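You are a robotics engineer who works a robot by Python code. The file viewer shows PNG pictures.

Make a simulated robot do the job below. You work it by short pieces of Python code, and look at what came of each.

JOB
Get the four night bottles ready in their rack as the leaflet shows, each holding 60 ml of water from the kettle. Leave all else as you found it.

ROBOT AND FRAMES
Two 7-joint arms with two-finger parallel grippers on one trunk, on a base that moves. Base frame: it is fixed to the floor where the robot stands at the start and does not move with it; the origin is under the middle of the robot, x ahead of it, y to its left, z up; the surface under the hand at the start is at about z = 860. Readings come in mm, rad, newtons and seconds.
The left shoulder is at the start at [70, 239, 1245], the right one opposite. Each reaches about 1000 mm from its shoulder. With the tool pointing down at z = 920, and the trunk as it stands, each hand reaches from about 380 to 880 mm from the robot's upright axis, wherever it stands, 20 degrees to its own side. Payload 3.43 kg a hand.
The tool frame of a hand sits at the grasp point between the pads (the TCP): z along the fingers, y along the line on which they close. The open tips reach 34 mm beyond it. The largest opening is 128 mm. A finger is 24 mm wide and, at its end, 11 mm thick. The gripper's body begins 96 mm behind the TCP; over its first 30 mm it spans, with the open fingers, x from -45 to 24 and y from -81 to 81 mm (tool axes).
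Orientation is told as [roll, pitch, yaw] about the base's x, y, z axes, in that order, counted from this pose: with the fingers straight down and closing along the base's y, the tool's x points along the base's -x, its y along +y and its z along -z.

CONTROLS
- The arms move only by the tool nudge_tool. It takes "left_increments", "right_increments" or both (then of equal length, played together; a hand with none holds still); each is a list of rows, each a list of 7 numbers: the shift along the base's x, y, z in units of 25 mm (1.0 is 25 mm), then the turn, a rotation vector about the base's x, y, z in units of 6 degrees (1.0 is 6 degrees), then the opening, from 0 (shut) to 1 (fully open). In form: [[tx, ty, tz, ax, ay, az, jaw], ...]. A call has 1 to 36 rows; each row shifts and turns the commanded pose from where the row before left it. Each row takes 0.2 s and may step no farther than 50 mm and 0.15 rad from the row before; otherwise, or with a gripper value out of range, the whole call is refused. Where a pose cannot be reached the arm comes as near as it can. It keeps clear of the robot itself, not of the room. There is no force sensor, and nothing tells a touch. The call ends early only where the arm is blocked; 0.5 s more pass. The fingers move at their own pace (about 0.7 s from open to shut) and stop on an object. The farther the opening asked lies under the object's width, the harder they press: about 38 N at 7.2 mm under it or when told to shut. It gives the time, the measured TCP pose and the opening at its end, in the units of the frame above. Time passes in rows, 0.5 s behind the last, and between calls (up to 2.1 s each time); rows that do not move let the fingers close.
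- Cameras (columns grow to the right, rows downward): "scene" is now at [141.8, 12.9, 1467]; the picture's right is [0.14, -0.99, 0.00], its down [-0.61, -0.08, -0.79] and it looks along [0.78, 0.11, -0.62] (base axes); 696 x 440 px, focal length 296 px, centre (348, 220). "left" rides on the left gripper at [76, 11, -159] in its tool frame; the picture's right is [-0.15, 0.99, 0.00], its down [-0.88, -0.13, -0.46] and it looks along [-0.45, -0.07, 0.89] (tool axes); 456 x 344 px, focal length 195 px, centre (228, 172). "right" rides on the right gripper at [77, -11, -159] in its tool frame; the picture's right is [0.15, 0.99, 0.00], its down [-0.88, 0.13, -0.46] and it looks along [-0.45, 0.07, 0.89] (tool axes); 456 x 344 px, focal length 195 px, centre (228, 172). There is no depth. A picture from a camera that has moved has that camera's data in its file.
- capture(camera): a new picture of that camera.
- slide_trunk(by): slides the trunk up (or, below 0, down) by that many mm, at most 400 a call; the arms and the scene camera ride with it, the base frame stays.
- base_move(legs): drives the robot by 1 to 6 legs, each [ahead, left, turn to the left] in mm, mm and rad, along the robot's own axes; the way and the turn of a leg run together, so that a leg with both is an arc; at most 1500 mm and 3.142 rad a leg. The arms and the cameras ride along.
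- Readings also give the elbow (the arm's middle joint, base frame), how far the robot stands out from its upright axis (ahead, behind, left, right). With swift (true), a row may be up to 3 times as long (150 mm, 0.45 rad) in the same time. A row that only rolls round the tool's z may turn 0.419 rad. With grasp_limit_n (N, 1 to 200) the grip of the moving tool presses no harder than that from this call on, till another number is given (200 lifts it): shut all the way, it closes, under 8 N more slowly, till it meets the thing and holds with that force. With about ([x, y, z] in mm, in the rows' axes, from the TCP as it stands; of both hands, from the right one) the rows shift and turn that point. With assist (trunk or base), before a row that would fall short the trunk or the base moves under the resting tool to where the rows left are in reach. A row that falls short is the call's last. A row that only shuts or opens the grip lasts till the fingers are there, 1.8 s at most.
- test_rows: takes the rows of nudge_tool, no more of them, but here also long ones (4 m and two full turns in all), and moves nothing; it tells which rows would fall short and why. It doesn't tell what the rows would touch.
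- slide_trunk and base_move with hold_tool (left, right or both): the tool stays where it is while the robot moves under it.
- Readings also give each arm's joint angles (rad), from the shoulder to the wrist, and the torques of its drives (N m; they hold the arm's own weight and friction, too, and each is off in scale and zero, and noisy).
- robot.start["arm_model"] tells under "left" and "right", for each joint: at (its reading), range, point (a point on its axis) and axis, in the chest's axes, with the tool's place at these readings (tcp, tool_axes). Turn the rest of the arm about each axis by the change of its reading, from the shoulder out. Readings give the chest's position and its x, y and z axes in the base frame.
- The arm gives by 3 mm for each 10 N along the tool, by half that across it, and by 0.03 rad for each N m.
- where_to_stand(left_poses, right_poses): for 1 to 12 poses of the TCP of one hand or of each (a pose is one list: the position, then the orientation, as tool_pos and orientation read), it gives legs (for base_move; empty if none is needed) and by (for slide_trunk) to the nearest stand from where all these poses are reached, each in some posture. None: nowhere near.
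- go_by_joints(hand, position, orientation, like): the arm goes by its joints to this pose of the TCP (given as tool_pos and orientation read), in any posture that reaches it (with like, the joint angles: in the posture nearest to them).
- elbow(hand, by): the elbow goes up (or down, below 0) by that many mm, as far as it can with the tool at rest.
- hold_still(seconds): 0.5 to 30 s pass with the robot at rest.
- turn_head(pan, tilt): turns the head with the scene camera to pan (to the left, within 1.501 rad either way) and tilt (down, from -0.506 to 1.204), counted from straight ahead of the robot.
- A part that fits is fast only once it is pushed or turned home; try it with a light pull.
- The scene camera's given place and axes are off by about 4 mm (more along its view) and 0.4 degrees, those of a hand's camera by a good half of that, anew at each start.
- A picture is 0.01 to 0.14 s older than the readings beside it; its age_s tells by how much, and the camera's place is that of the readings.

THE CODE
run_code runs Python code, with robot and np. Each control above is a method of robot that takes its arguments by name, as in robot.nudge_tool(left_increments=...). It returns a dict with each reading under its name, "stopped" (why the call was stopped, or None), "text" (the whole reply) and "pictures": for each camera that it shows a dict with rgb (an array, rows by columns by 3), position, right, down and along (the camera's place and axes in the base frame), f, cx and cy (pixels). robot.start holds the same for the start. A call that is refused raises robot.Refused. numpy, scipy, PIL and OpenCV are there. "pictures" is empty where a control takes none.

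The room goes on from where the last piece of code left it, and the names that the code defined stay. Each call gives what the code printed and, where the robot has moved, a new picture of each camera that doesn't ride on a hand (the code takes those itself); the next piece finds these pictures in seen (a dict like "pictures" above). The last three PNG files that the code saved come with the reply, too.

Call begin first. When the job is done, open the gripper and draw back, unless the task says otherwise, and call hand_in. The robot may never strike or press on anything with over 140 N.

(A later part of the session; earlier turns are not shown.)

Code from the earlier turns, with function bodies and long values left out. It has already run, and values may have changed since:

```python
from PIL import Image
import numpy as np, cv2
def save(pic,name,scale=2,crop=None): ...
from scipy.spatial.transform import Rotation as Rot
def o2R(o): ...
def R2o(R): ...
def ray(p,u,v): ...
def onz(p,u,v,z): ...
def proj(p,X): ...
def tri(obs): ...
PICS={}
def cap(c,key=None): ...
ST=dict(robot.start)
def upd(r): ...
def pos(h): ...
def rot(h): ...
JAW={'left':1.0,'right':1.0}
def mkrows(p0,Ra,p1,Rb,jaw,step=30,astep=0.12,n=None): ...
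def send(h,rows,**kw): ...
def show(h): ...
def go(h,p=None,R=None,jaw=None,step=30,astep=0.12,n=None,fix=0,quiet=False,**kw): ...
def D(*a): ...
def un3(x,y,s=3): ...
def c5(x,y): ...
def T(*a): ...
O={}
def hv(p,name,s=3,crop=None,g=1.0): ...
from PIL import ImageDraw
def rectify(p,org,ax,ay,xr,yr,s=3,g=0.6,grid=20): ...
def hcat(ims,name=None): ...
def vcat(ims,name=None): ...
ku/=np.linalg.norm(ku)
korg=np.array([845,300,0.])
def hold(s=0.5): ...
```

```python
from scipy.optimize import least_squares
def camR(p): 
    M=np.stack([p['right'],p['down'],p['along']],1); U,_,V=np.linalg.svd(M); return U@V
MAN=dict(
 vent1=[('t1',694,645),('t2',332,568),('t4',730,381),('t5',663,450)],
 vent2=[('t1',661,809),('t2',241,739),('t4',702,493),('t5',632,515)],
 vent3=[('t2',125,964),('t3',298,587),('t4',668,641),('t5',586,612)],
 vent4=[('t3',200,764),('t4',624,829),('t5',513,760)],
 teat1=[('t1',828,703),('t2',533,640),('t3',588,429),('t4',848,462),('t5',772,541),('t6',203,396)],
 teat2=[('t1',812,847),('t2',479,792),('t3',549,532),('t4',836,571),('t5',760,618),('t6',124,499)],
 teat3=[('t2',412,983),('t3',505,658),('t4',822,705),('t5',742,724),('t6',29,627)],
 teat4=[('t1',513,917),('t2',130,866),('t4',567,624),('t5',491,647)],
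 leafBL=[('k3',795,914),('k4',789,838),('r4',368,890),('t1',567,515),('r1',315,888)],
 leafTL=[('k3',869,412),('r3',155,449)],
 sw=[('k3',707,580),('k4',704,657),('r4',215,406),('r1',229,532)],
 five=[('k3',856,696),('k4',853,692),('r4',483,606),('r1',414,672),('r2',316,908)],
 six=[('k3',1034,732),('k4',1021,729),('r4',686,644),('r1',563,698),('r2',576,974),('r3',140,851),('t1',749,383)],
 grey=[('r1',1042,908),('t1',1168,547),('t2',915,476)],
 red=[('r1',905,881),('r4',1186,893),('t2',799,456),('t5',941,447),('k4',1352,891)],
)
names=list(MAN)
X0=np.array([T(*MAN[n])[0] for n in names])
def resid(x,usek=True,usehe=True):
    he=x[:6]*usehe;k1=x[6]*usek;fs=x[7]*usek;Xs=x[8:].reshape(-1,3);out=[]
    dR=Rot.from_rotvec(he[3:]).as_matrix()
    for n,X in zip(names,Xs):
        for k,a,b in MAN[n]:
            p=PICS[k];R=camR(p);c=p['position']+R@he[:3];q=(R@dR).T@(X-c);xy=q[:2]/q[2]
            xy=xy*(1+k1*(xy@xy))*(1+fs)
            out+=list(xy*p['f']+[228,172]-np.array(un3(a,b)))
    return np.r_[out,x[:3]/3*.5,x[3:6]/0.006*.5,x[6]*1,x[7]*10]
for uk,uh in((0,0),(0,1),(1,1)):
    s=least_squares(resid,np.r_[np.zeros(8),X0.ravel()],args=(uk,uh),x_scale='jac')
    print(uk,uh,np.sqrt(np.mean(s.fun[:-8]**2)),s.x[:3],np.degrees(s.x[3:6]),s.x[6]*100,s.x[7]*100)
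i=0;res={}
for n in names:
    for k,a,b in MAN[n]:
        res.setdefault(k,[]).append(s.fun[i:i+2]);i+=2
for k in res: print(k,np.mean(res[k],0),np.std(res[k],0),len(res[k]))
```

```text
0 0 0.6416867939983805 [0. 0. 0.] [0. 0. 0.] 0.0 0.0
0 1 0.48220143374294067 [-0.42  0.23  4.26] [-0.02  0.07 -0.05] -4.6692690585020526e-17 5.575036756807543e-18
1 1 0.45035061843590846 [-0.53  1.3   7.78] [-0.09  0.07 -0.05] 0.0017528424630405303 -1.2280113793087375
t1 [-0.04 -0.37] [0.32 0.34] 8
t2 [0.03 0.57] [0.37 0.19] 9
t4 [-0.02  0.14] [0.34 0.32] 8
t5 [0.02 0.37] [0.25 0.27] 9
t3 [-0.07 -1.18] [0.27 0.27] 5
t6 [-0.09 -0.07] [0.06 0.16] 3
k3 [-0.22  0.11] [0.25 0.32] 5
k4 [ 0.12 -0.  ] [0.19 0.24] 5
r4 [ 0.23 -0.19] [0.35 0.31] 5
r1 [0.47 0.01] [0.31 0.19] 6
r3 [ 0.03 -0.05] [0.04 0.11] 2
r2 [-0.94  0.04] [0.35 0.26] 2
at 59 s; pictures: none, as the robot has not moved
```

```python
from scipy.ndimage import map_coordinates, gaussian_filter
HE={'left':np.zeros(6),'right':np.array([-0.4,0.2,3.5,0,0,0])}
def adj(p,h):
    if p.get('adj'): p={**p,**p['raw']}
    raw={k:p[k] for k in('position','right','down','along')}
    R=camR(p);he=HE.get(h,np.zeros(6));R2=R@Rot.from_rotvec(he[3:]).as_matrix()
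    return {**p,'position':p['position']+R@he[:3],'right':R2[:,0],'down':R2[:,1],'along':R2[:,2],'adj':h,'raw':raw}
for k in list(PICS):
    if k[0] in 'rt' or k in('k3','k4'): PICS[k]=adj(PICS[k],'right')
def cap(c,key=None):
    p=adj(robot.capture(camera=c)['pictures'][c],c)
    if c!='scene': p['tp']=pos(c);p['tR']=rot(c)
    if key: PICS[key]=p
    return p
def circ(c,r,n=72,ax=None):
    t=np.arange(n)*2*np.pi/n
    e1,e2=np.array([1.,0,0]),np.array([0,1.,0])
    if ax is not None:
        ax=np.asarray(ax,float)/np.linalg.norm(ax);e1=e1-ax*(e1@ax);e1/=np.linalg.norm(e1);e2=np.cross(ax,e1)
    return np.asarray(c,float)+r*(np.cos(t)[:,None]*e1+np.sin(t)[:,None]*e2)
def zoom(p,X,half=45,s=6,circles=(),pts=(),g=0.8,flip=None):
    u,v=np.round(proj(p,X)).astype(int) if len(X)==3 else np.round(X).astype(int)
    if flip is None: flip=p['rgb'].shape[1]==456
    a=(255*(p['rgb']/255.)**g).astype(np.uint8)
    im=Image.fromarray(a).crop((u-half,v-half,u+half,v+half)).resize((2*half*s,2*half*s),Image.BICUBIC)
    d=ImageDraw.Draw(im)
    cols=[(255,255,0),(0,255,0),(255,0,255),(0,255,255),(255,128,0)]
    for i,c in enumerate(circles):
        q=(proj(p,circ(c[0],c[1],48,c[2] if len(c)>2 else None))-[u-half,v-half])*s
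        for x,y in q: d.rectangle([x-1,y-1,x,y],fill=cols[i%5])
    for P in pts:
        x,y=((proj(p,P) if len(P)==3 else np.array(P))-[u-half,v-half])*s
        d.line([(x-5,y),(x+5,y)],fill=(255,0,0));d.line([(x,y-5),(x,y+5)],fill=(255,0,0))
    return im.rotate(180) if flip else im
def edgepts(p,c,r,w=2.5,n=72,ax=None,mode='edge',sig=0.6):
    X=circ(c,r,n,ax);uv=proj(p,X);tn=np.roll(uv,-1,0)-np.roll(uv,1,0);nr=np.c_[tn[:,1],-tn[:,0]];nr/=np.linalg.norm(nr,axis=1)[:,None]
    nr*=np.sign(np.sum(nr*(uv-uv.mean(0)),1))[:,None]
    ts=np.arange(-w-.5,w+.51,.125);S=uv[:,None]+ts[None,:,None]*nr[:,None]
    A=np.stack([map_coordinates(gaussian_filter(p['rgb'][...,i].astype(float),sig),[S[...,1]-.5,S[...,0]-.5],order=3,mode='nearest') for i in range(3)],-1)
    if mode=='edge': G=np.linalg.norm(A[:,8:]-A[:,:-8],axis=-1)
    elif mode=='bright': G=A.mean(-1)[:,4:-4];G=G-G.min(1)[:,None]
    else: F=mode(A);G=F[:,:-8]-F[:,8:]
    j=G.argmax(1);t=ts[4:-4][j];st=G.max(1)
    ok=(j>0)&(j<G.shape[1]-1)&(uv[:,0]>3)&(uv[:,1]>3)&(uv[:,0]<p['rgb'].shape[1]-3)&(uv[:,1]<p['rgb'].shape[0]-3)
    return uv+t[:,None]*nr,nr,st*ok
def fitcirc(ps,c,r,free='xyzr',w=2.5,mode='edge',thr=6,mask=None,it=4,ax=None):
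    x=np.r_[np.array(c,float),r];idx=['xyzr'.index(k) for k in free]
    for i in range(it):
        E=[edgepts(p,x[:3],x[3],w if i<2 else min(w,1.5),mode=mode,ax=ax) for p in ps]
        def f(y):
            z=x.copy();z[idx]=y;o=[]
            for p,(q,nr,st) in zip(ps,E):
                m=st>thr
                if mask is not None: m&=mask(p,circ(x[:3],x[3],72,ax),q)
                o.append(np.sum((proj(p,circ(z[:3],z[3],72,ax))-q)*nr,1)[m])
            return np.concatenate(o)
        s=least_squares(f,x[idx],loss='cauchy',f_scale=0.35);x[idx]=s.x
    return x,float(np.median(np.abs(s.fun))),len(s.fun)
P=lambda *k:[PICS[i] for i in k]
for n,ks,c,r in [('vent knob',('t1','t2','t4','t5'),[605.5,-58,957],11),('vent disc',('t1','t2','t4','t5'),[605.5,-58,947],21),
  ('vent4 knob',('t3','t4','t5'),[453,-46,957],11),('vent4 disc',('t3','t4','t5'),[453,-46,947],21),
  ('teat flange',('t1','t2','t3','t4','t5'),[600.5,-140,864],21),('col top in',('t3','t4','t5','t6'),[517.5,-217.5,879],16),('col top out',('t3','t4','t5','t6'),[517.5,-217.5,879],25),
  ('cap bot',('t3','t4','t5','t6'),[511,-294,863],29)]:
    x,e,m=fitcirc(P(*ks),c,r);O[n]=x;print(n,x,e,m)
hcat([zoom(PICS[k],[448.5,-114.7,920],60,4) for k in('t3','t4','t5')]+[zoom(PICS['s1'],[448.5,-114.7,920],30,8)],'a.png')
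hcat([zoom(PICS[k],[517,-245,880],60,4,circles=[(O[n][:3],O[n][3]) for n in('col top in','col top out','cap bot')]) for k in('t3','t4','t5','t6')],'b.png')
hcat([zoom(PICS[k],[453,-46,920],60,4,circles=[(O[n][:3],O[n][3]) for n in('vent4 knob','vent4 disc')]) for k in('t3','t4','t5')],'c.png')
```

```text
vent knob [607.57 -58.73 960.7   11.93] 0.3703387860591576 258
vent disc [607.92 -58.95 949.85  22.24] 0.2548906061828978 286
vent4 knob [454.08 -47.16 958.93  11.8 ] 0.13885602458673957 178
vent4 disc [454.   -47.26 949.64  21.87] 0.23914248722643416 184
teat flange [ 601.95 -140.92  871.13   17.16] 0.282920015053787 293
col top in [ 520.4  -217.19  880.63   16.76] 0.39921305877575264 283
col top out [ 518.87 -217.41  879.26   27.13] 0.33606362775030363 263
cap bot [ 513.54 -298.99  861.02   28.76] 0.25867916514350425 232
at 59 s; pictures: a.png, b.png, c.png
```

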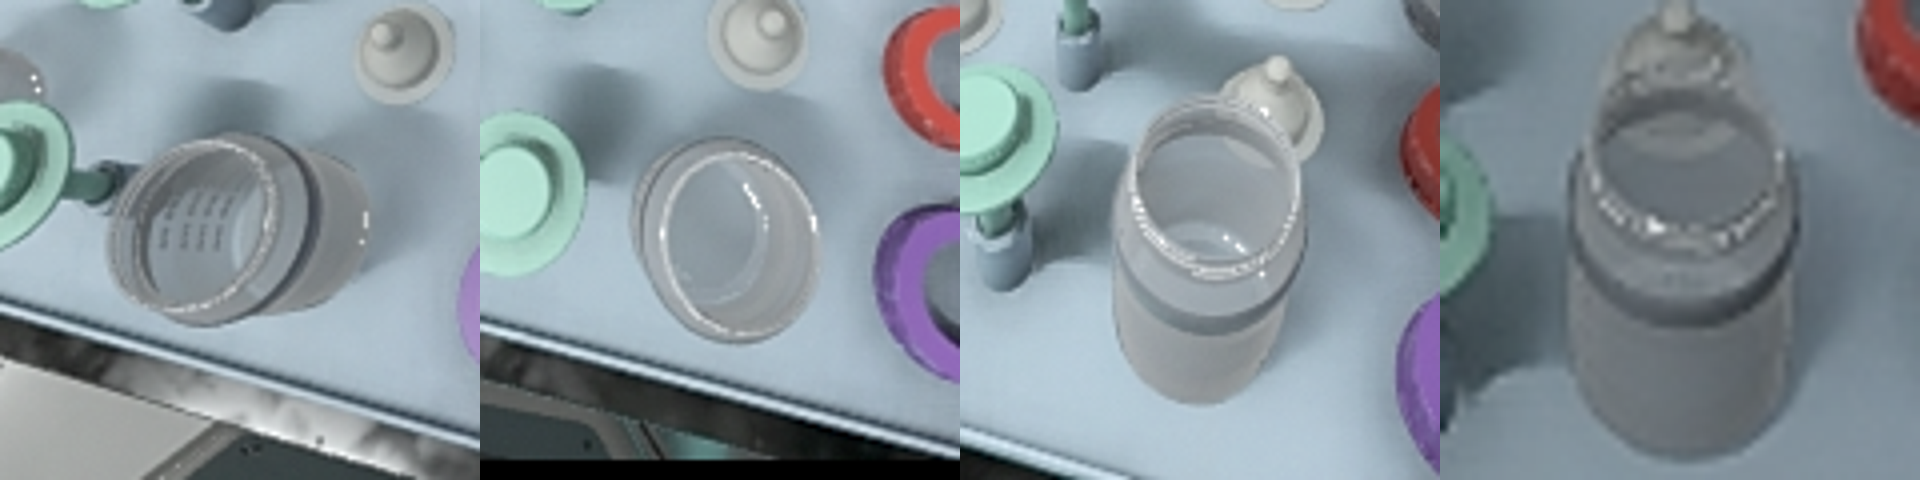

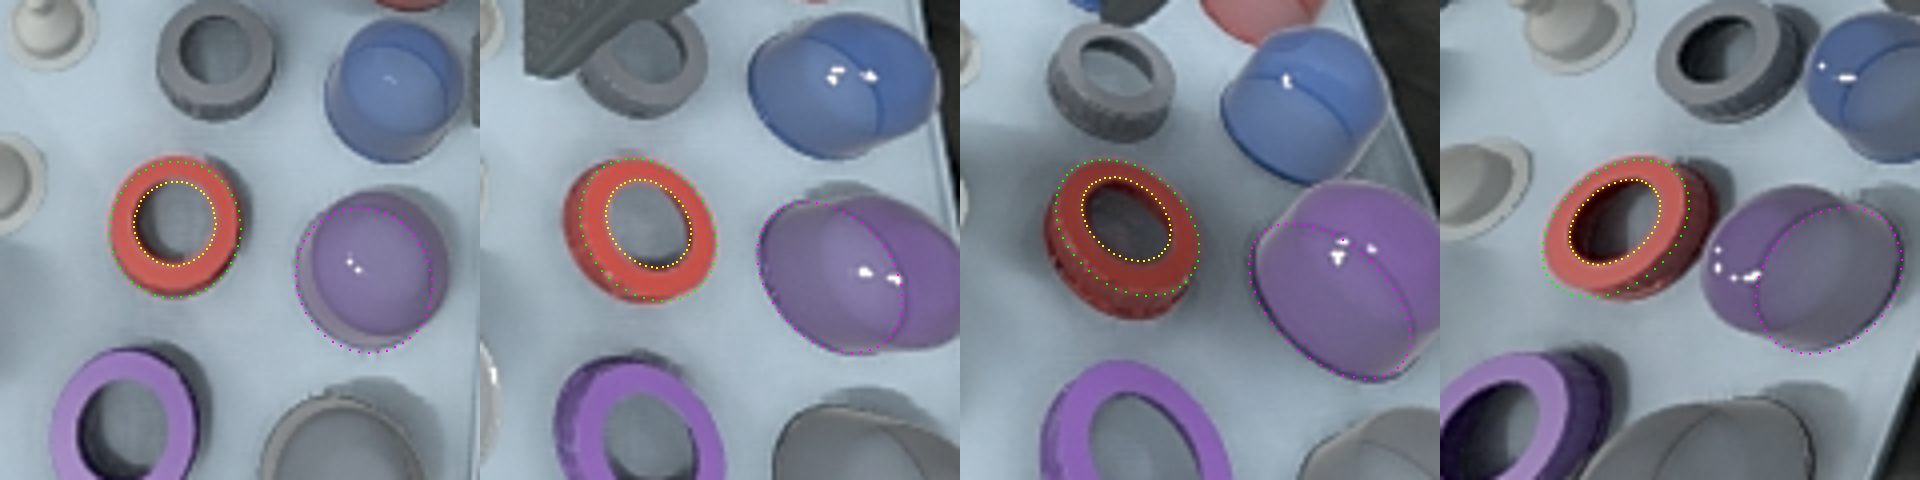

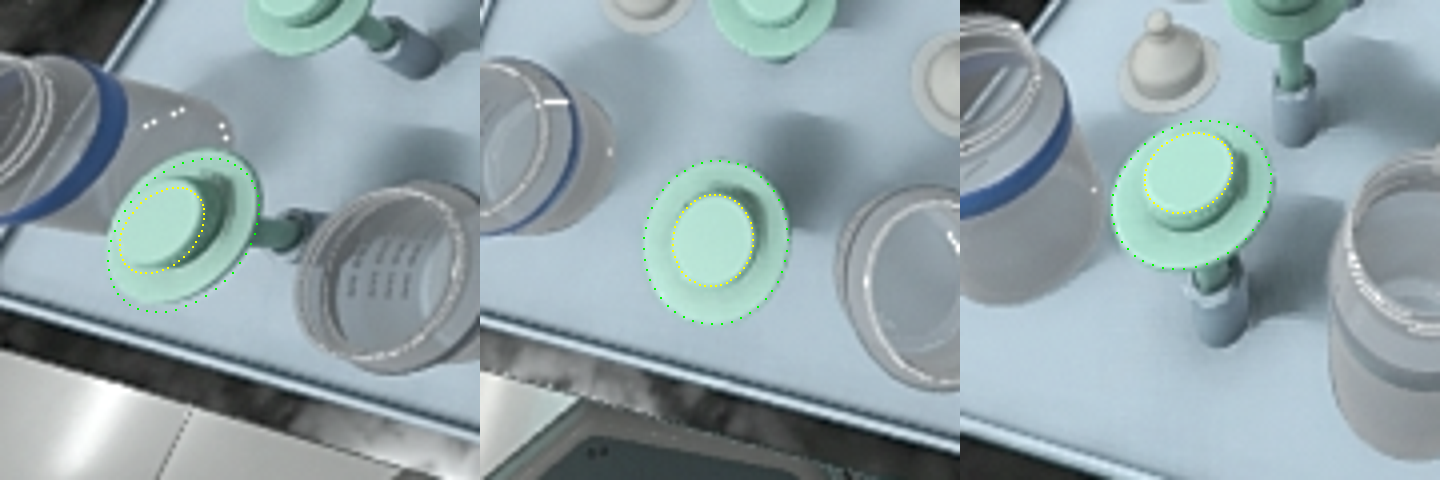

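```python
tg=np.array([540,-100,1050.])
for i,d in enumerate(([60,0,0],[-60,0,0],[0,60,0],[0,-60,0],[0,0,60])):
    go('right',tg+d,D(0,0,0),quiet=True); go('right',tg,D(0,0,0),quiet=True)
    pa=cap('right'); a0=pos('right'); hold(0.6); pb=cap('right','u%d'%i)
    print(d,a0,pos('right'),pa['age_s'])
    for p in(pa,pb):
        print('    ',fitcirc([p],[454,-47,949.6],22,'xy')[0],fitcirc([p],[519,-217,880.6],16.8,'xy')[0],fitcirc([p],[608,-59,949.6],22,'xy')[0])
```

```text
[60, 0, 0] [ 540.2 -100.5 1051.8] [ 540.2 -100.9 1051.5] 0.032
     [456.03 -48.58 949.6   22.  ] [ 520.74 -217.96  880.6    16.8 ] [609.36 -59.79 949.6   22.  ]
     [453.77 -47.57 949.6   22.  ] [ 518.37 -217.7   880.6    16.8 ] [607.01 -59.14 949.6   22.  ]
[-60, 0, 0] [ 541.8 -100.7 1048.9] [ 541.7 -100.7 1049.1] 0.044
     [454.41 -48.04 949.6   22.  ] [ 519.41 -218.25  880.6    16.8 ] [607.8  -59.73 949.6   22.  ]
     [454.26 -47.93 949.6   22.  ] [ 519.69 -218.97  880.6    16.8 ] [608.82 -59.29 949.6   22.  ]
[0, 60, 0] [ 539.5 -101.1 1052.2] [ 539.5 -101.4 1052.4] 0.04
     [454.96 -48.08 949.6   22.  ] [ 520.36 -219.08  880.6    16.8 ] [610.06 -59.28 949.6   22.  ]
     [454.93 -48.1  949.6   22.  ] [ 520.42 -219.    880.6    16.8 ] [609.82 -59.08 949.6   22.  ]
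[0, -60, 0] [ 540.9  -96.2 1048. ] [ 540.9  -96.  1048. ] 0.037
     [454.47 -45.85 949.6   22.  ] [ 519.75 -216.04  880.6    16.8 ] [609.06 -57.57 949.6   22.  ]
     [454.44 -45.95 949.6   22.  ] [ 519.73 -216.49  880.6    16.8 ] [609.42 -57.13 949.6   22.  ]
[0, 0, 60] [ 538.4 -102.1 1049.2] [ 538.3 -102.1 1049.1] 0.015
     [454.37 -47.68 949.6   22.  ] [ 519.63 -218.28  880.6    16.8 ] [607.63 -59.57 949.6   22.  ]
     [454.48 -47.72 949.6   22.  ] [ 519.79 -218.29  880.6    16.8 ] [608.48 -59.35 949.6   22.  ]
at 75 s; pictures: scene
```

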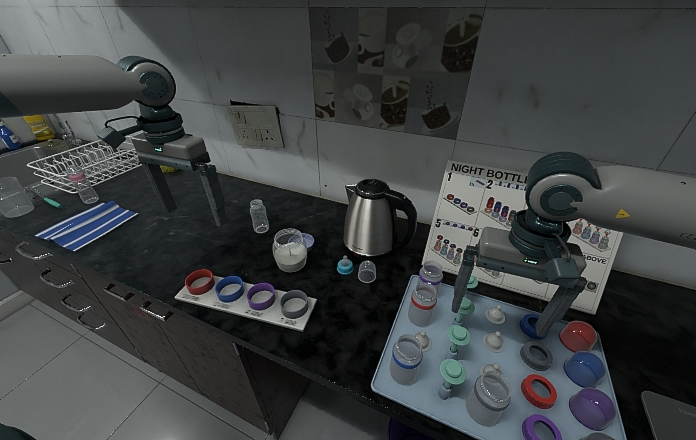

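```python
def look(h,key=None,t=0.6):
    hold(t); return cap(h,key)
go('right',[560,40,1050],D(0,0,0),quiet=True); look('right','v1')
go('right',[470,30,1030],D(0,-25,0),quiet=True); look('right','v2')
go('right',[500,140,1030],D(-25,0,0),quiet=True); look('right','v3')
hv(PICS['v1'],'a.png');hv(PICS['v2'],'b.png');hv(PICS['v3'],'c.png')
```

```text
at 81 s; pictures: scene, a.png, b.png, c.png
```

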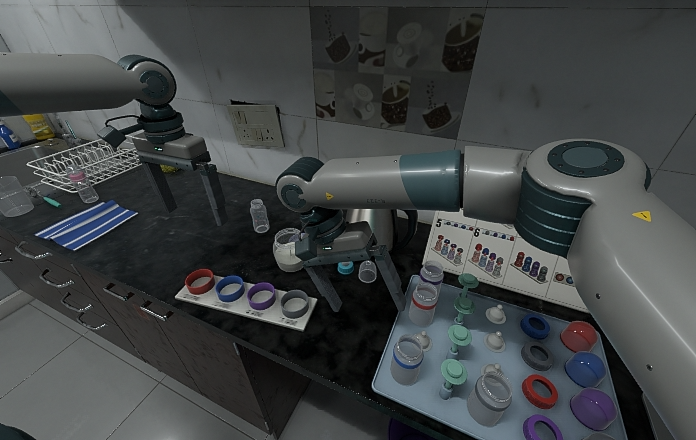

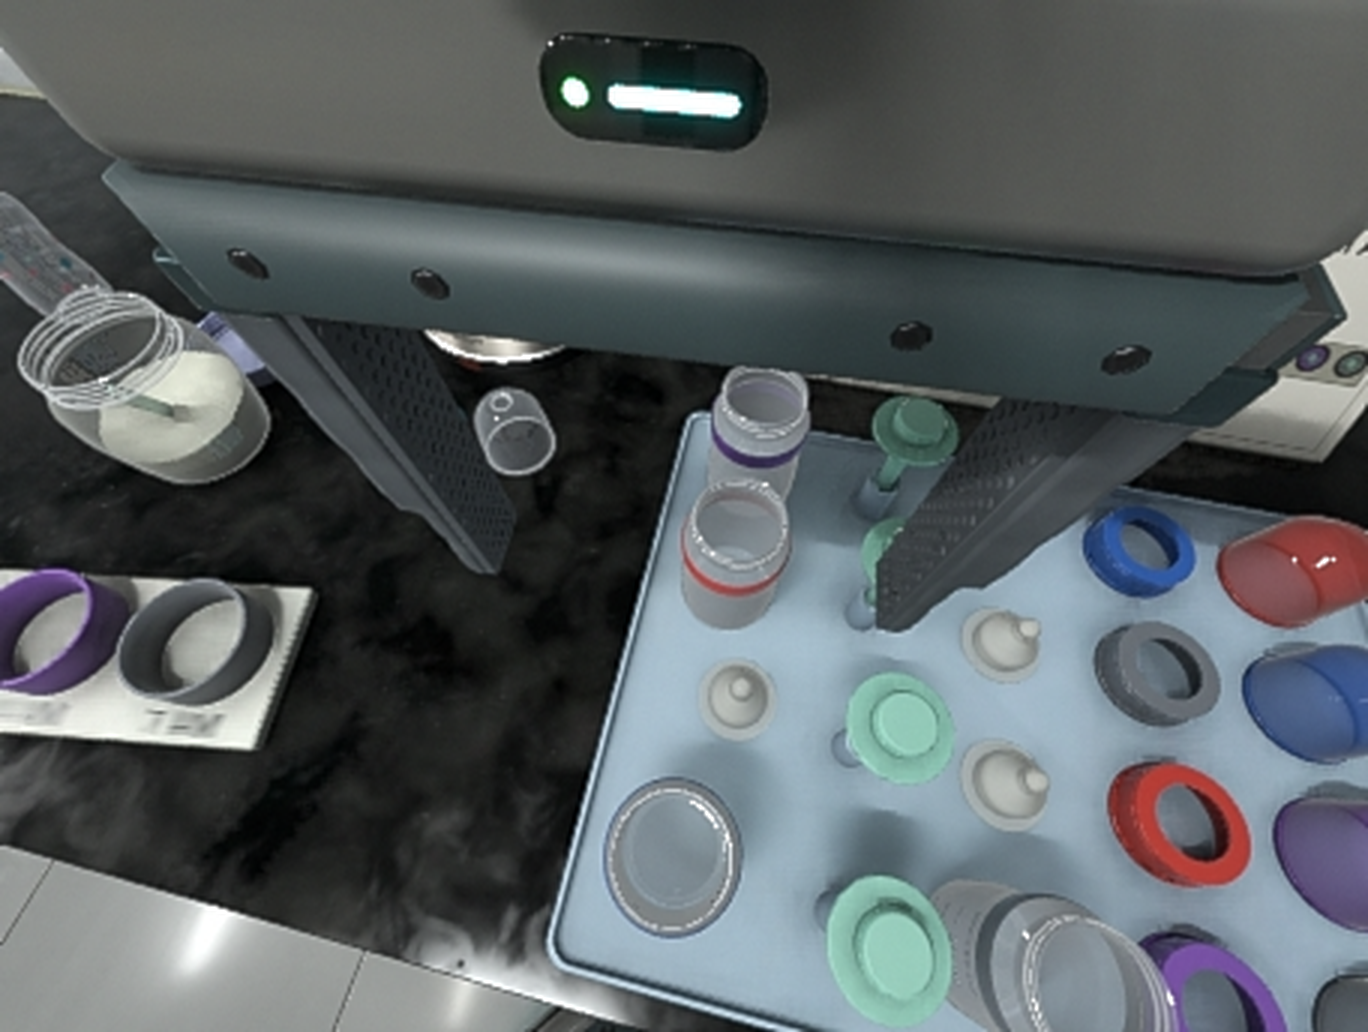

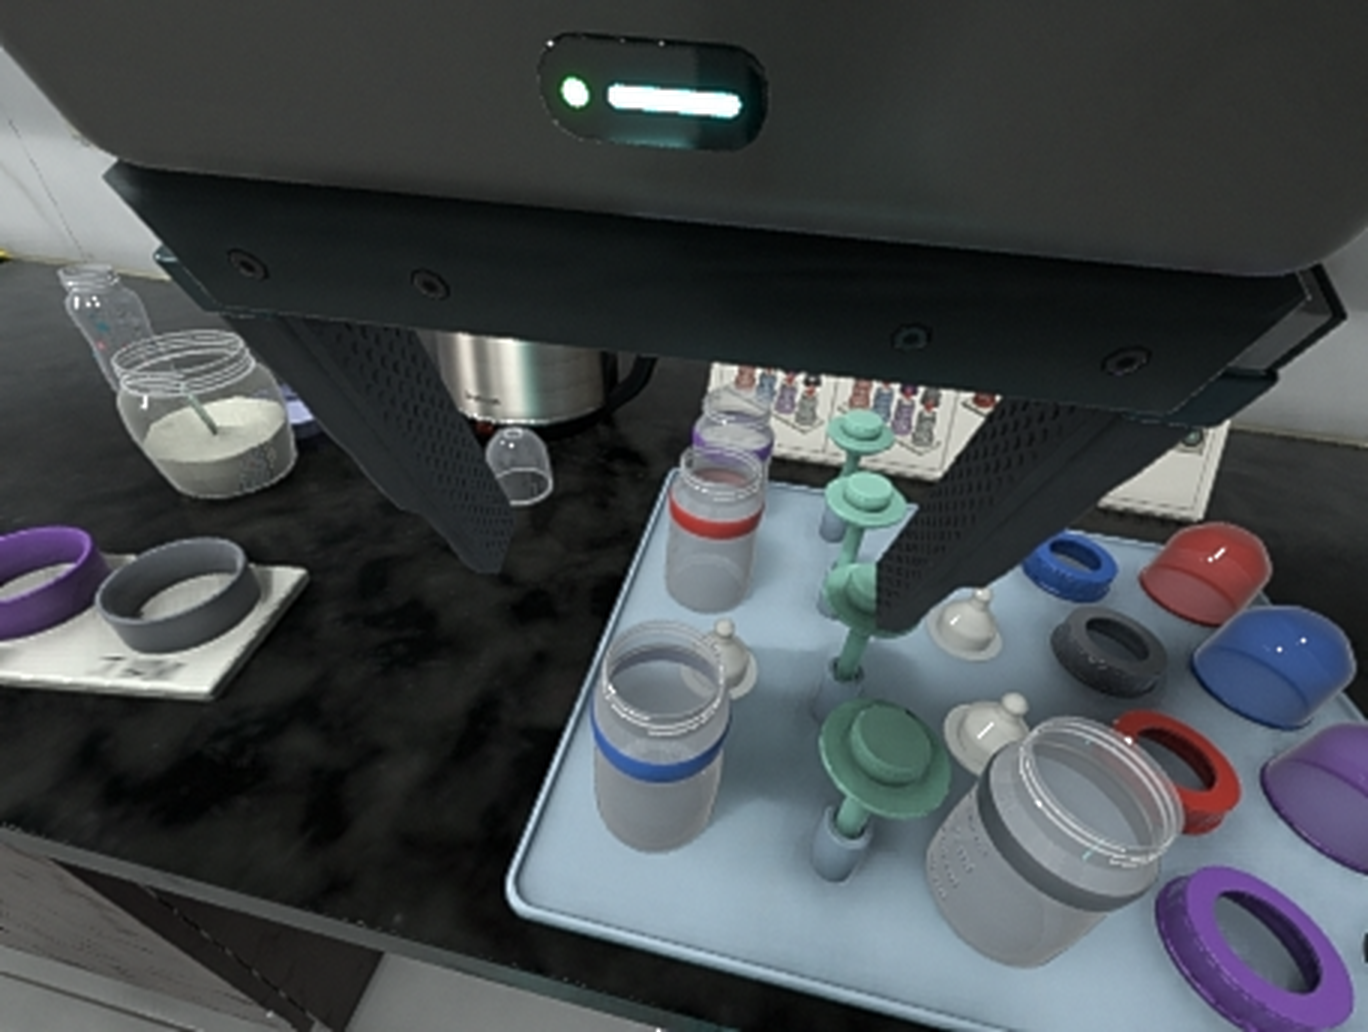

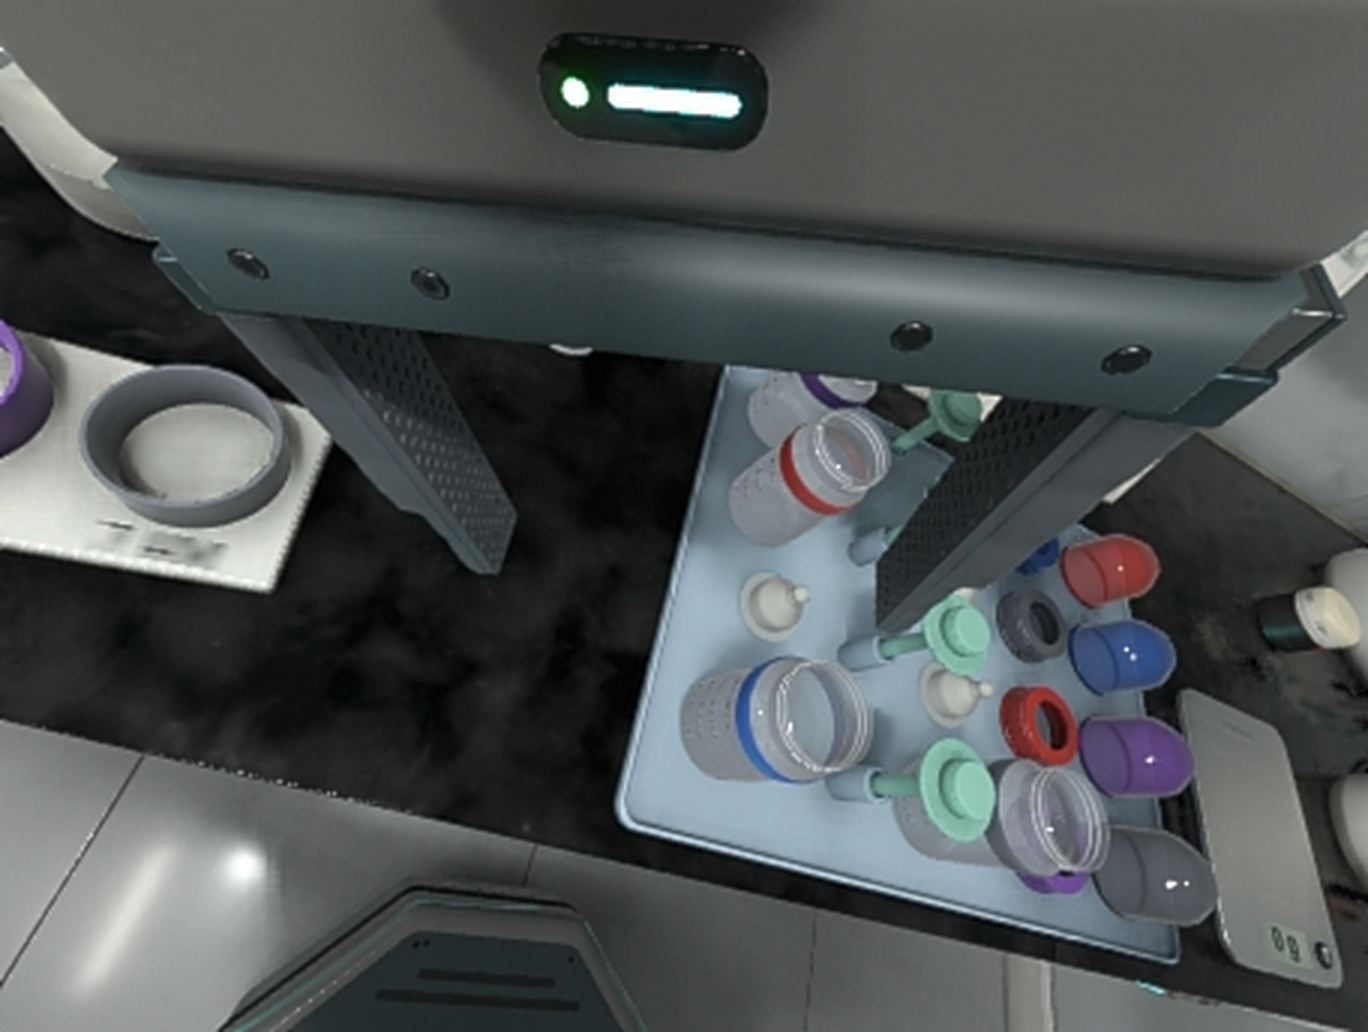

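```python
def bcs(x,y,z0=863): return [([x,y,z0+92],22),([x,y,z0+64],27),([x,y,z0+55],27),([x,y,z0+2],26)]
hcat([zoom(PICS[k],[470,35,915],50,5,circles=bcs(470.5,35.5)) for k in('v1','v2','v3','u0')],'a.png')
hcat([zoom(PICS[k],[611,24,915],40,6,circles=bcs(613,24)) for k in('v1','v2','v3','t2')],'b.png')
rg=tri([(PICS['v3'],*un3(181,438)),(PICS['v1'],*un3(183,641)),(PICS['v2'],*un3(172,578))]);print(rg)
x,e,m=fitcirc(P('v1','v2','v3'),rg[0],33);print(x,e,m)
hcat([zoom(PICS[k],rg[0],50,5,circles=[(x[:3],x[3]),([x[0],x[1],866],x[3]),([x[0],x[1],866],x[3]-3)]) for k in('v1','v2','v3','k1')],'c.png')
```

```text
(array([527.83, 311.17, 896.51]), [array([-1., -0.]), array([0.6, 0.4]), array([ 0.3, -0.5])])
[530.57 310.02 897.88  31.82] 0.28480407458279944 205
at 81 s; pictures: a.png, b.png, c.png
```

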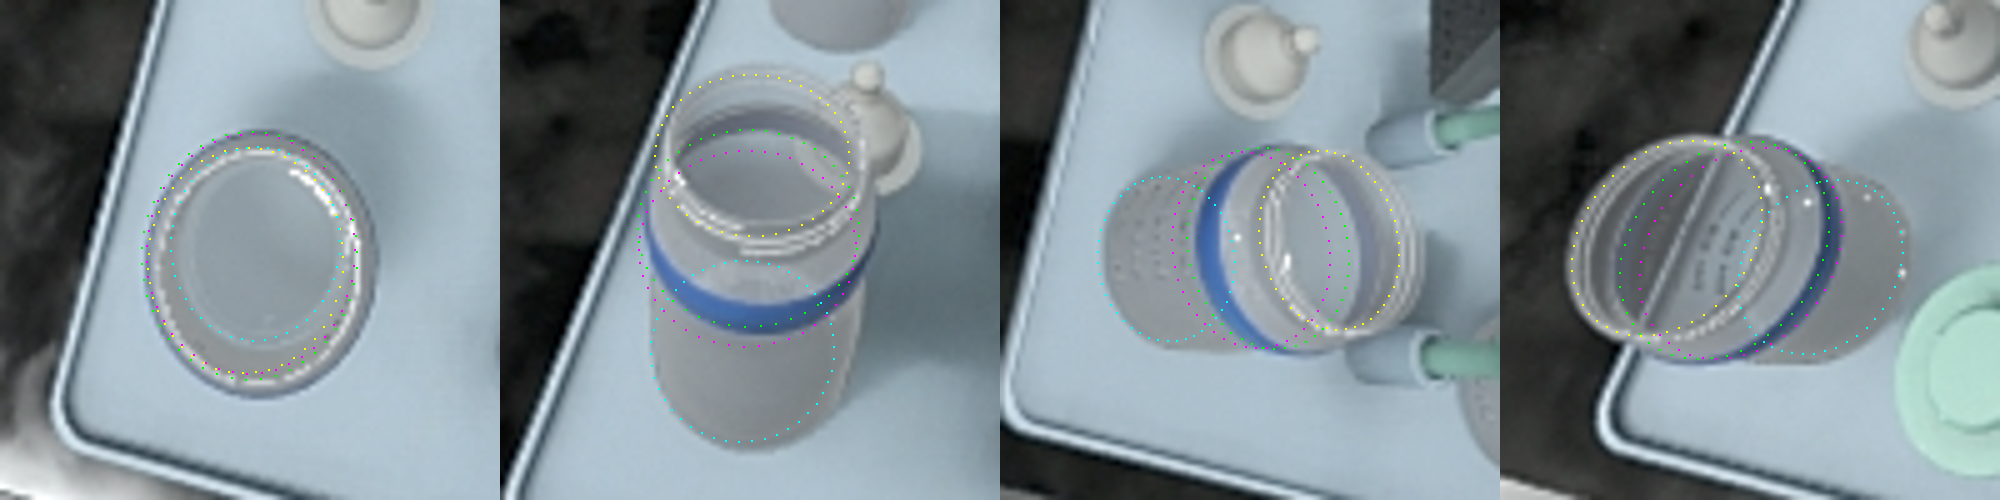

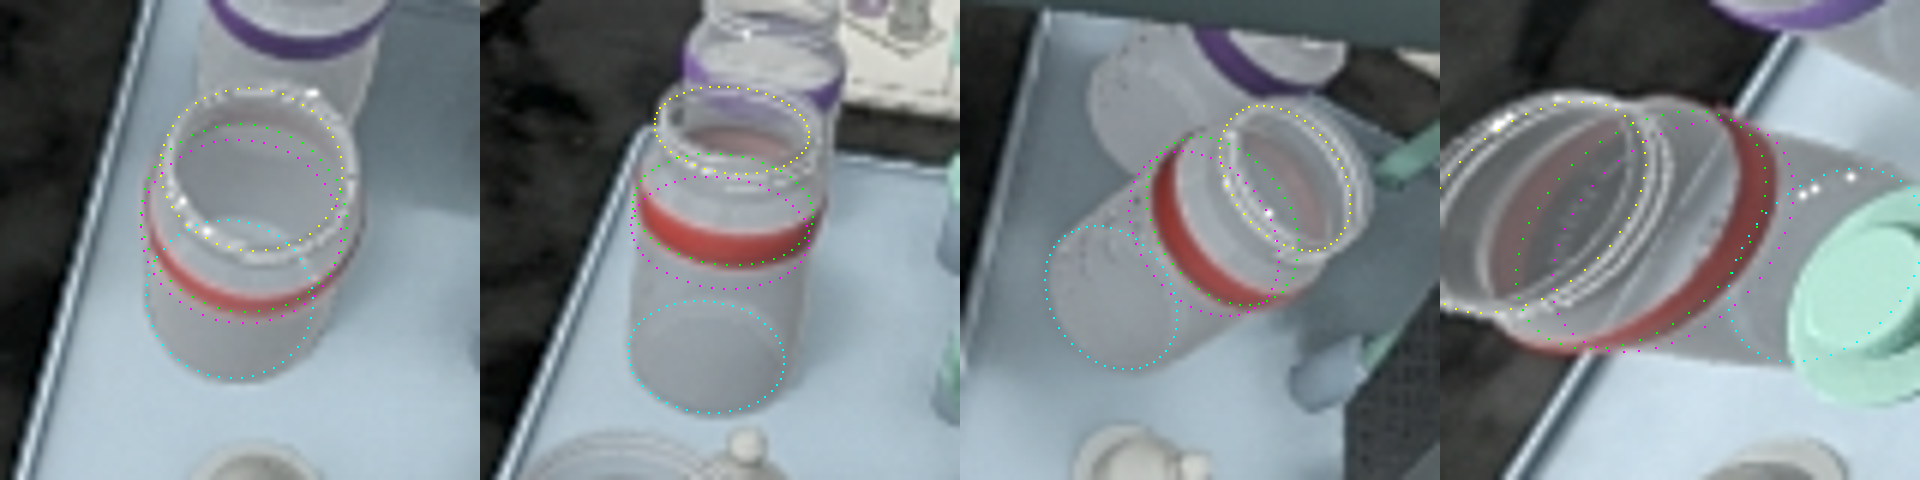

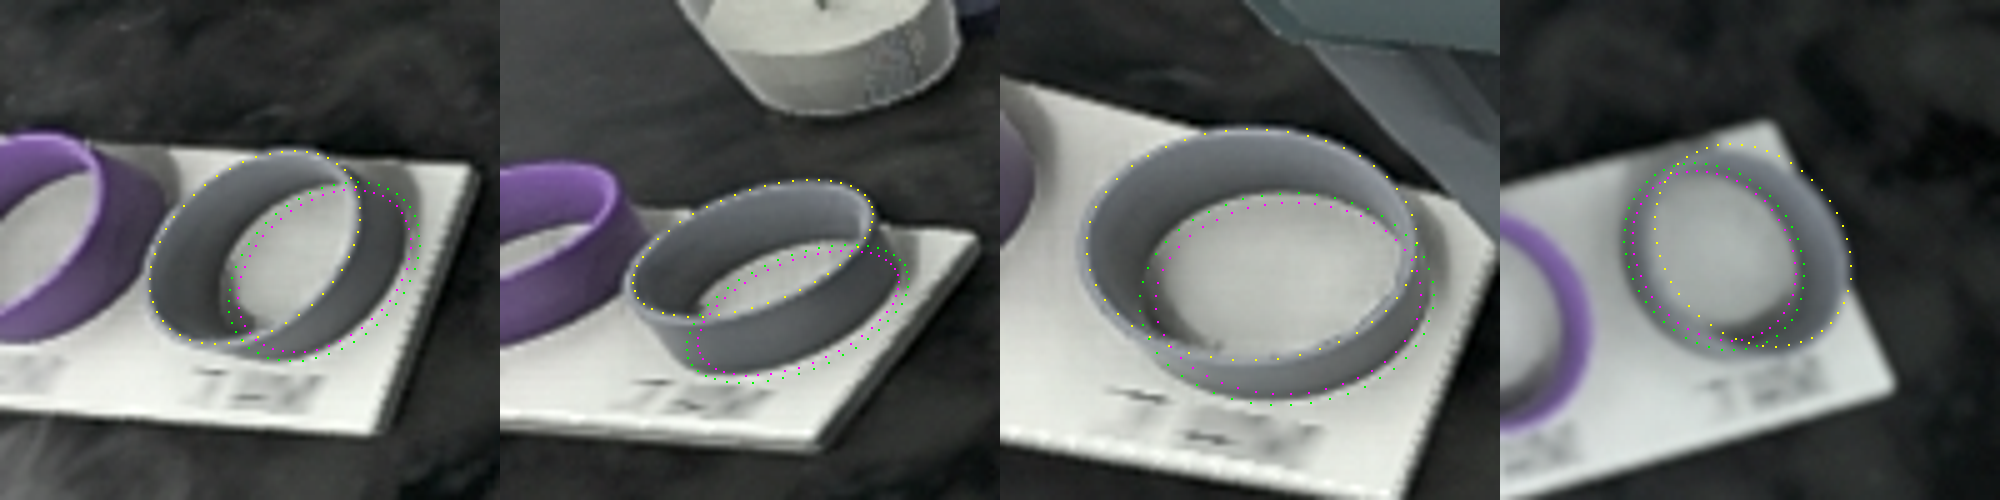

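```python
def goyaw(h,p,o0,o1,**kw):
    # by halves so long turns keep their sense
    n=max(1,int(np.ceil(abs(o1[2]-o0[2])/80))); p0=pos(h); rows=[]; Ra=rot(h); pa=p0
    for i in range(1,n+1):
        o=np.array(o0)+(np.array(o1)-np.array(o0))*i/n; pb=p0+(np.array(p)-p0)*i/n
        rows+=mkrows(pa,Ra,pb,D(*o),JAW[h],**kw); pa=pb;Ra=D(*o)
    return send(h,rows)
go('right',[540,-100,1070],D(0,0,0),quiet=True)
prev=(0,0,0)
for i,(p,o) in enumerate([([600,-140,1050],(0,0,0)),([580,-110,1050],(0,0,45)),([580,-180,1050],(0,0,-45)),([540,-190,1050],(0,0,-90)),([480,-130,1050],(0,0,-170)),([560,-150,1050],(0,-20,-90)),([560,-140,1120],(0,0,0))]):
    goyaw('right',p,prev,o);prev=o;look('right','cr%d'%i);show('right')
go('right',[500,-450,1150],D(0,0,0))
vcat([hcat([Image.fromarray(PICS['cr%d'%i]['rgb']) for i in js]) for js in((0,1,2,3),(4,5,6))],'a.png')
```

```text
right pos [ 598.7 -140.6 1051.4] ori deg [ 0.46 -0.23 -0.17] w 128.4 q [ 1.71  0.58 -1.64  1.79 -1.46  1.54 -1.93] elb [441.2, -444.5, 1293.0] t 86.9
right pos [ 579.6 -108.5 1051.3] ori deg [ 0.11  0.11 44.81] w 128.4 q [ 1.68  0.53 -1.61  1.83 -1.48  1.56 -2.62] elb [456.3, -425.9, 1288.6] t 89.4
right pos [ 581.4 -179.8 1049.2] ori deg [ -0.4    0.   -45.03] w 128.4 q [ 1.72  0.67 -1.67  1.87 -1.47  1.53 -1.17] elb [421.4, -480.2, 1298.5] t 93.4
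right pos [ 540.  -189.1 1051.1] ori deg [  0.06  -0.4  -89.5 ] w 128.4 q [ 1.75  0.73 -1.7   2.02 -1.45  1.51 -0.3 ] elb [407.0, -503.5, 1305.8] t 95.9
right pos [ 478.1 -130.5 1048.2] ori deg [   0.11    0.29 -170.28] w 128.4 q [ 1.79  0.63 -1.73  2.19 -1.45  1.44  1.37] elb [427.2, -468.3, 1323.3] t 99.5
right pos [ 561.6 -151.  1050.8] ori deg [  0.17 -20.11 -90.3 ] w 128.4 q [ 1.78  0.44 -1.79  1.86 -1.49  1.74 -0.18] elb [462.9, -394.0, 1328.2] t 103.2
right pos [ 559.9 -138.8 1116.2] ori deg [-0.23  0.23  0.17] w 128.4 q [ 1.77  0.6  -1.55  1.89 -1.38  1.64 -1.84] elb [434.4, -453.3, 1325.7] t 107.1
right pos [ 500.9 -452.8 1151.5] ori deg [ 0.17 -0.06  0.06] w 128.4 q [ 1.89  1.25 -1.54  1.91 -1.36  1.84 -2.45] elb [224.7, -637.2, 1291.9] t 109.8
at 110 s; pictures: scene, a.png
```

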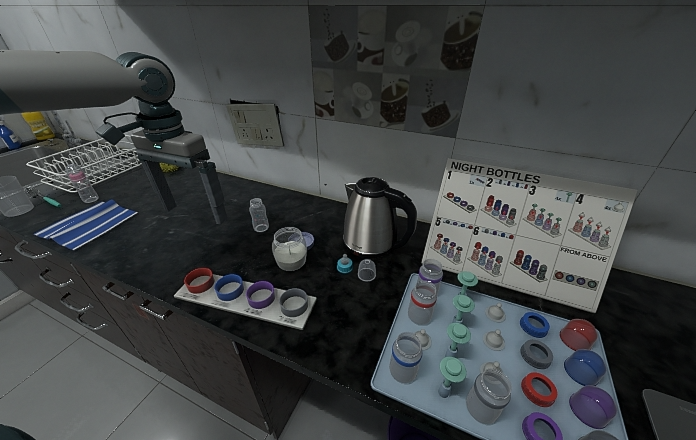

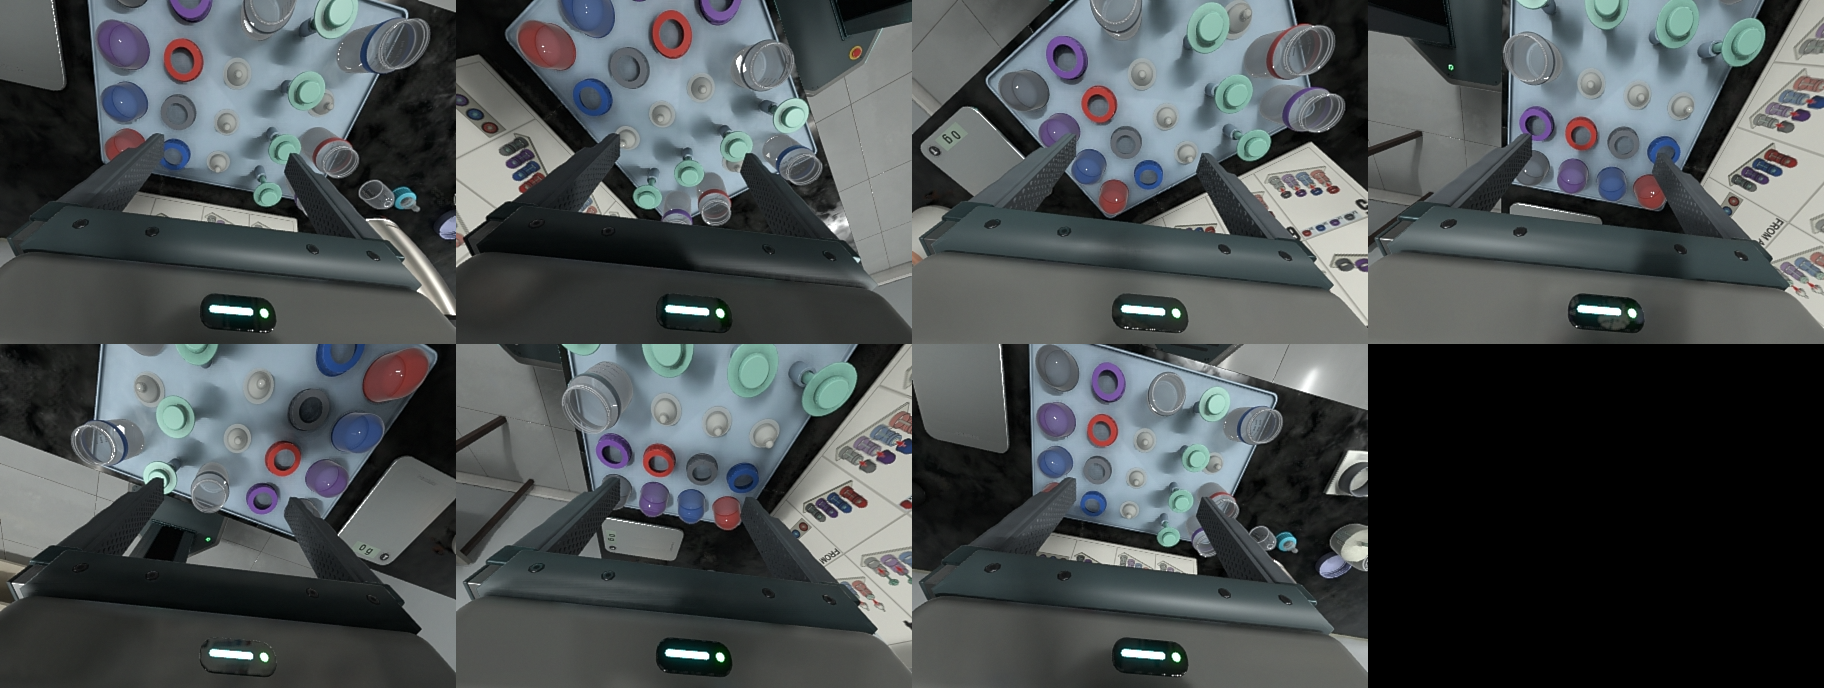

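```python
go('left',[560,100,1100],D(0,0,0))
prev=(0,0,0)
for i,(p,o) in enumerate([([600,-100,1060],(0,0,0)),([540,-60,1060],(0,0,0)),([560,-110,1060],(0,0,-50)),([540,-130,1060],(0,0,-90)),([570,-50,1060],(0,0,50)),([520,-60,1060],(0,-25,0))]):
    goyaw('left',p,prev,o);prev=o;look('left','cl%d'%i);show('left')
go('left',[520,250,1100],D(0,0,0))
vcat([hcat([Image.fromarray(PICS['cl%d'%i]['rgb']) for i in js]) for js in((0,1,2),(3,4,5))],'a.png')
```

```text
left pos [ 553.6  140.1 1101. ] ori deg [0.06 0.06 0.17] w 128.2 q [-1.15  2.56  1.28  1.92  1.88 -1.41  1.26] elb [417.4, 450.0, 1384.5] t 113.2
left pos [ 554.3  139.2 1099.6] ori deg [-0.4   0.    0.11] w 128.2 q [-1.15  2.56  1.28  1.92  1.88 -1.4   1.25] elb [415.5, 450.9, 1383.6] t 114.4
left pos [ 553.9  137.8 1101.4] ori deg [-0.4   0.    0.11] w 128.2 q [-1.15  2.56  1.28  1.92  1.88 -1.4   1.26] elb [415.4, 449.9, 1382.4] t 115.6
left pos [ 552.6  137.6 1100.3] ori deg [-0.92 -0.17 -0.34] w 128.2 q [-1.16  2.56  1.28  1.92  1.88 -1.39  1.25] elb [415.0, 450.0, 1384.2] t 116.6
left pos [ 553.   135.3 1099.3] ori deg [-0.74 -0.11 -0.86] w 128.2 q [-1.16  2.56  1.28  1.92  1.88 -1.39  1.25] elb [417.5, 446.2, 1383.7] t 118.2
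left pos [ 552.9  134.9 1099.7] ori deg [-1.15 -0.29 -1.43] w 128.2 q [-1.16  2.55  1.28  1.93  1.88 -1.39  1.24] elb [415.7, 453.0, 1382.5] t 119.3
left pos [ 551.4  133.2 1100. ] ori deg [-1.03 -0.57 -1.38] w 128.2 q [-1.15  2.56  1.28  1.93  1.87 -1.38  1.25] elb [417.9, 446.9, 1382.7] t 120.4
left pos [ 518.4  249.6 1097.9] ori deg [-0.23 -0.23 -0.06] w 128.2 q [-0.95  2.33  1.02  2.07  1.9  -1.31  1.1 ] elb [334.1, 529.4, 1409.2] t 121.9
at 122 s; pictures: scene, a.png
```

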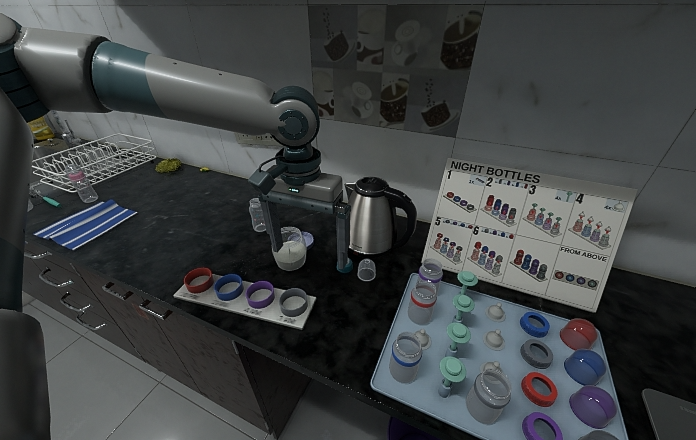

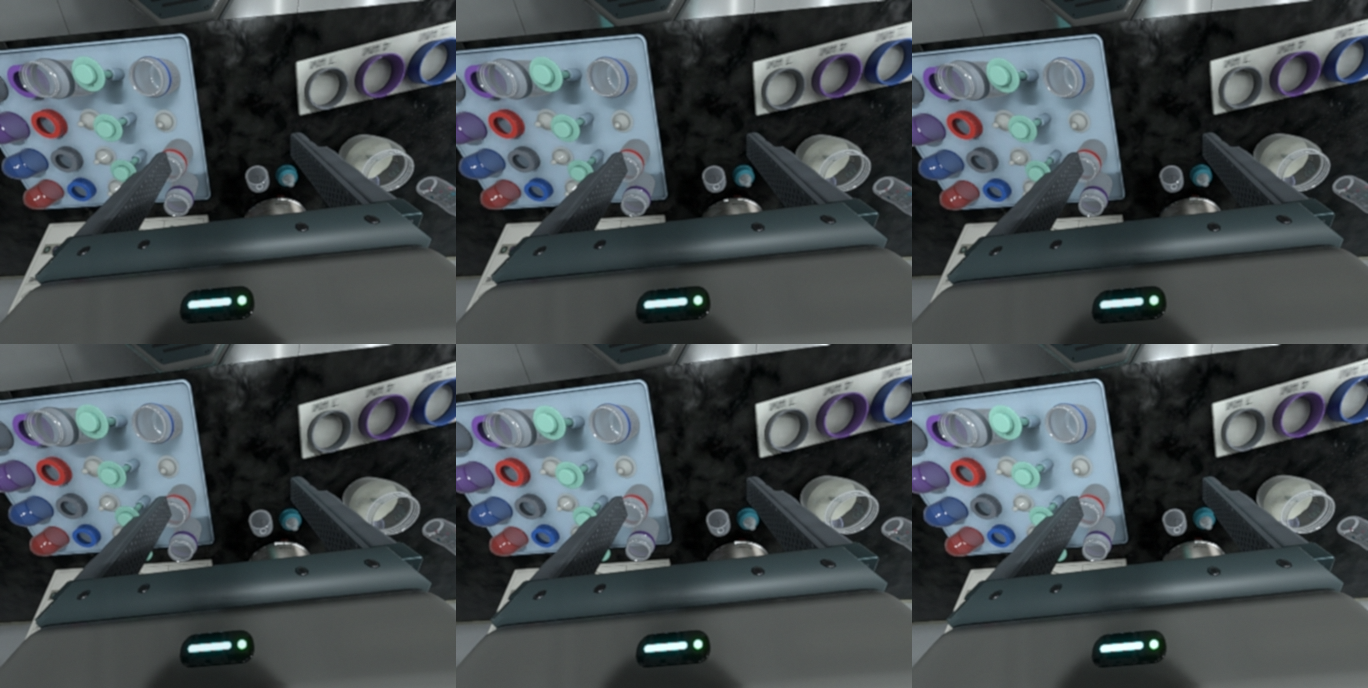

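```python
AM=robot.start['arm_model']
def chest():
    return np.array(ST['chest position'],float),np.array(ST['chest axes'],float).T
def fk(h,q,ch=None,full=False):
    m=AM[h];R=np.eye(3);t=np.zeros(3);pts=[];axs=[]
    for i in range(7):
        a=np.array(m['axis'][i]);a=a/np.linalg.norm(a);p=np.array(m['point'][i])
        pts.append(R@p+t);axs.append(R@a)
        Ri=Rot.from_rotvec(a*(q[i]-m['at'][i])).as_matrix()
        t=t+R@(p-Ri@p);R=R@Ri
    c,C=chest() if ch is None else ch
    tp=C@(R@np.array(m['tcp'])+t)+c;tR=C@R@np.array(m['tool_axes']).T
    if full: return tp,tR,np.array(pts)@C.T+c,np.array(axs)@C.T
    return tp,tR
def Q(h): return np.array(ST[h+'_joint angles'])
for h in('left','right'): print(fk(h,Q(h))[0],pos(h),np.degrees(Rot.from_matrix(fk(h,Q(h))[1]@rot(h).T).as_rotvec()))
def ik(h,p,R,q0,ch=None,it=80,center=0.0):
    q=np.array(q0,float);rg=np.array(AM[h]['range'])
    for i in range(it):
        tp,tR,pts,axs=fk(h,q,ch,True)
        e=np.r_[(np.asarray(p)-tp)/300,Rot.from_matrix(R@tR.T).as_rotvec()]
        if np.linalg.norm(e)<1e-4 and (center==0 or i>30): break
        J=np.vstack([np.cross(axs,tp-pts).T/300,axs.T])
        Jp=J.T@np.linalg.inv(J@J.T+1e-3*np.eye(6))
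        dq=Jp@e
        if center and i<it-10:
            z=(q-rg.mean(1))/(np.diff(rg)[:,0]/2); dq+=(np.eye(7)-np.linalg.pinv(J)@J)@(-center*z**5)
        dq*=min(1,0.3/np.abs(dq).max());q=np.clip(q+dq,rg[:,0]+.02,rg[:,1]-.02)
    return q,np.linalg.norm(e)*300
for p in([520,250,1100],[400,600,1200],[300,700,1200],[560,-100,1060]):
    for q0 in([1.8,0.7,-1.6,1.9,1.4,1.6,0],[1.8,0.7,-1.6,1.9,-1.4,-1.6,0],[1.8,0.7,1.6,1.9,1.4,1.6,0],Q('left')):
        q,e=ik('left',p,D(0,0,0),q0); print(p,q,round(e,1),fk('left',q,full=True)[2][3])
```

```text
[ 514.8   249.59 1100.37] [ 518.4  249.6 1097.9] [ 0.06 -0.32 -0.03]
[ 498.07 -454.19 1152.96] [ 502.6 -453.5 1150.7] [ 0.07 -0.22  0.1 ]
[520, 250, 1100] [ 1.89  0.88 -1.71  2.05 -1.34  1.57 -1.98] 0.0 [ 356.48  545.84 1328.7 ]
[520, 250, 1100] [ 1.27 -0.38  0.81  2.13 -1.71 -1.99 -1.38] 223.7 [ 465.3   100.5  1139.23]
[520, 250, 1100] [ 1.27 -0.38  0.81  2.13  1.44  1.99  1.76] 223.8 [ 465.31  100.5  1139.24]
[520, 250, 1100] [-0.95  2.34  1.02  2.05  1.91 -1.32  1.09] 0.0 [ 339.64  526.37 1409.3 ]
[400, 600, 1200] [ 2.22  1.53 -1.68  1.81 -1.4   1.99 -2.81] 36.1 [ 114.42  664.36 1267.67]
[400, 600, 1200] [ 1.67  0.09  1.11  1.81 -1.79 -1.99 -1.98] 0.0 [ 491.11  307.25 1293.41]
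[400, 600, 1200] [1.8  0.04 1.24 1.81 1.27 1.82 1.21] 0.0 [ 484.26  285.46 1344.8 ]
[400, 600, 1200] [-0.32  1.63  0.82  1.81  1.76 -1.99  0.32] 19.3 [ 107.49  664.07 1279.32]
[300, 700, 1200] [ 2.38  1.16 -0.89  0.14 -1.39  1.99 -2.56] 630.9 [ 190.5   619.47 1395.76]
[300, 700, 1200] [-1.13  1.42  1.86  1.71  1.61 -1.99 -0.  ] 114.9 [  36.05  666.13 1233.4 ]
[300, 700, 1200] [1.83 0.34 1.21 1.72 1.28 1.8  1.  ] 0.0 [ 448.78  408.66 1350.36]
[300, 700, 1200] [-1.13  1.42  1.86  1.71  1.61 -1.99 -0.  ] 115.0 [  36.05  666.13 1233.41]
[560, -100, 1060] [ 2.09 -0.05 -2.12  1.54 -0.96  1.09 -1.85] 0.0 [ 449.74  187.99 1434.61]
[560, -100, 1060] [ 0.98 -0.38  0.09  1.75 -1.74 -1.99 -0.73] 540.9 [ 419.39   81.3  1042.86]
[560, -100, 1060] [ 2.57 -0.38  2.55  2.09  1.26  0.94  2.71] 454.9 [ 312.08   95.13 1564.11]
[560, -100, 1060] [-1.13  2.55  1.31  1.78  1.86 -1.27  1.57] 286.9 [ 411.3   452.1  1389.52]
at 122 s; pictures: none, as the robot has not moved
```

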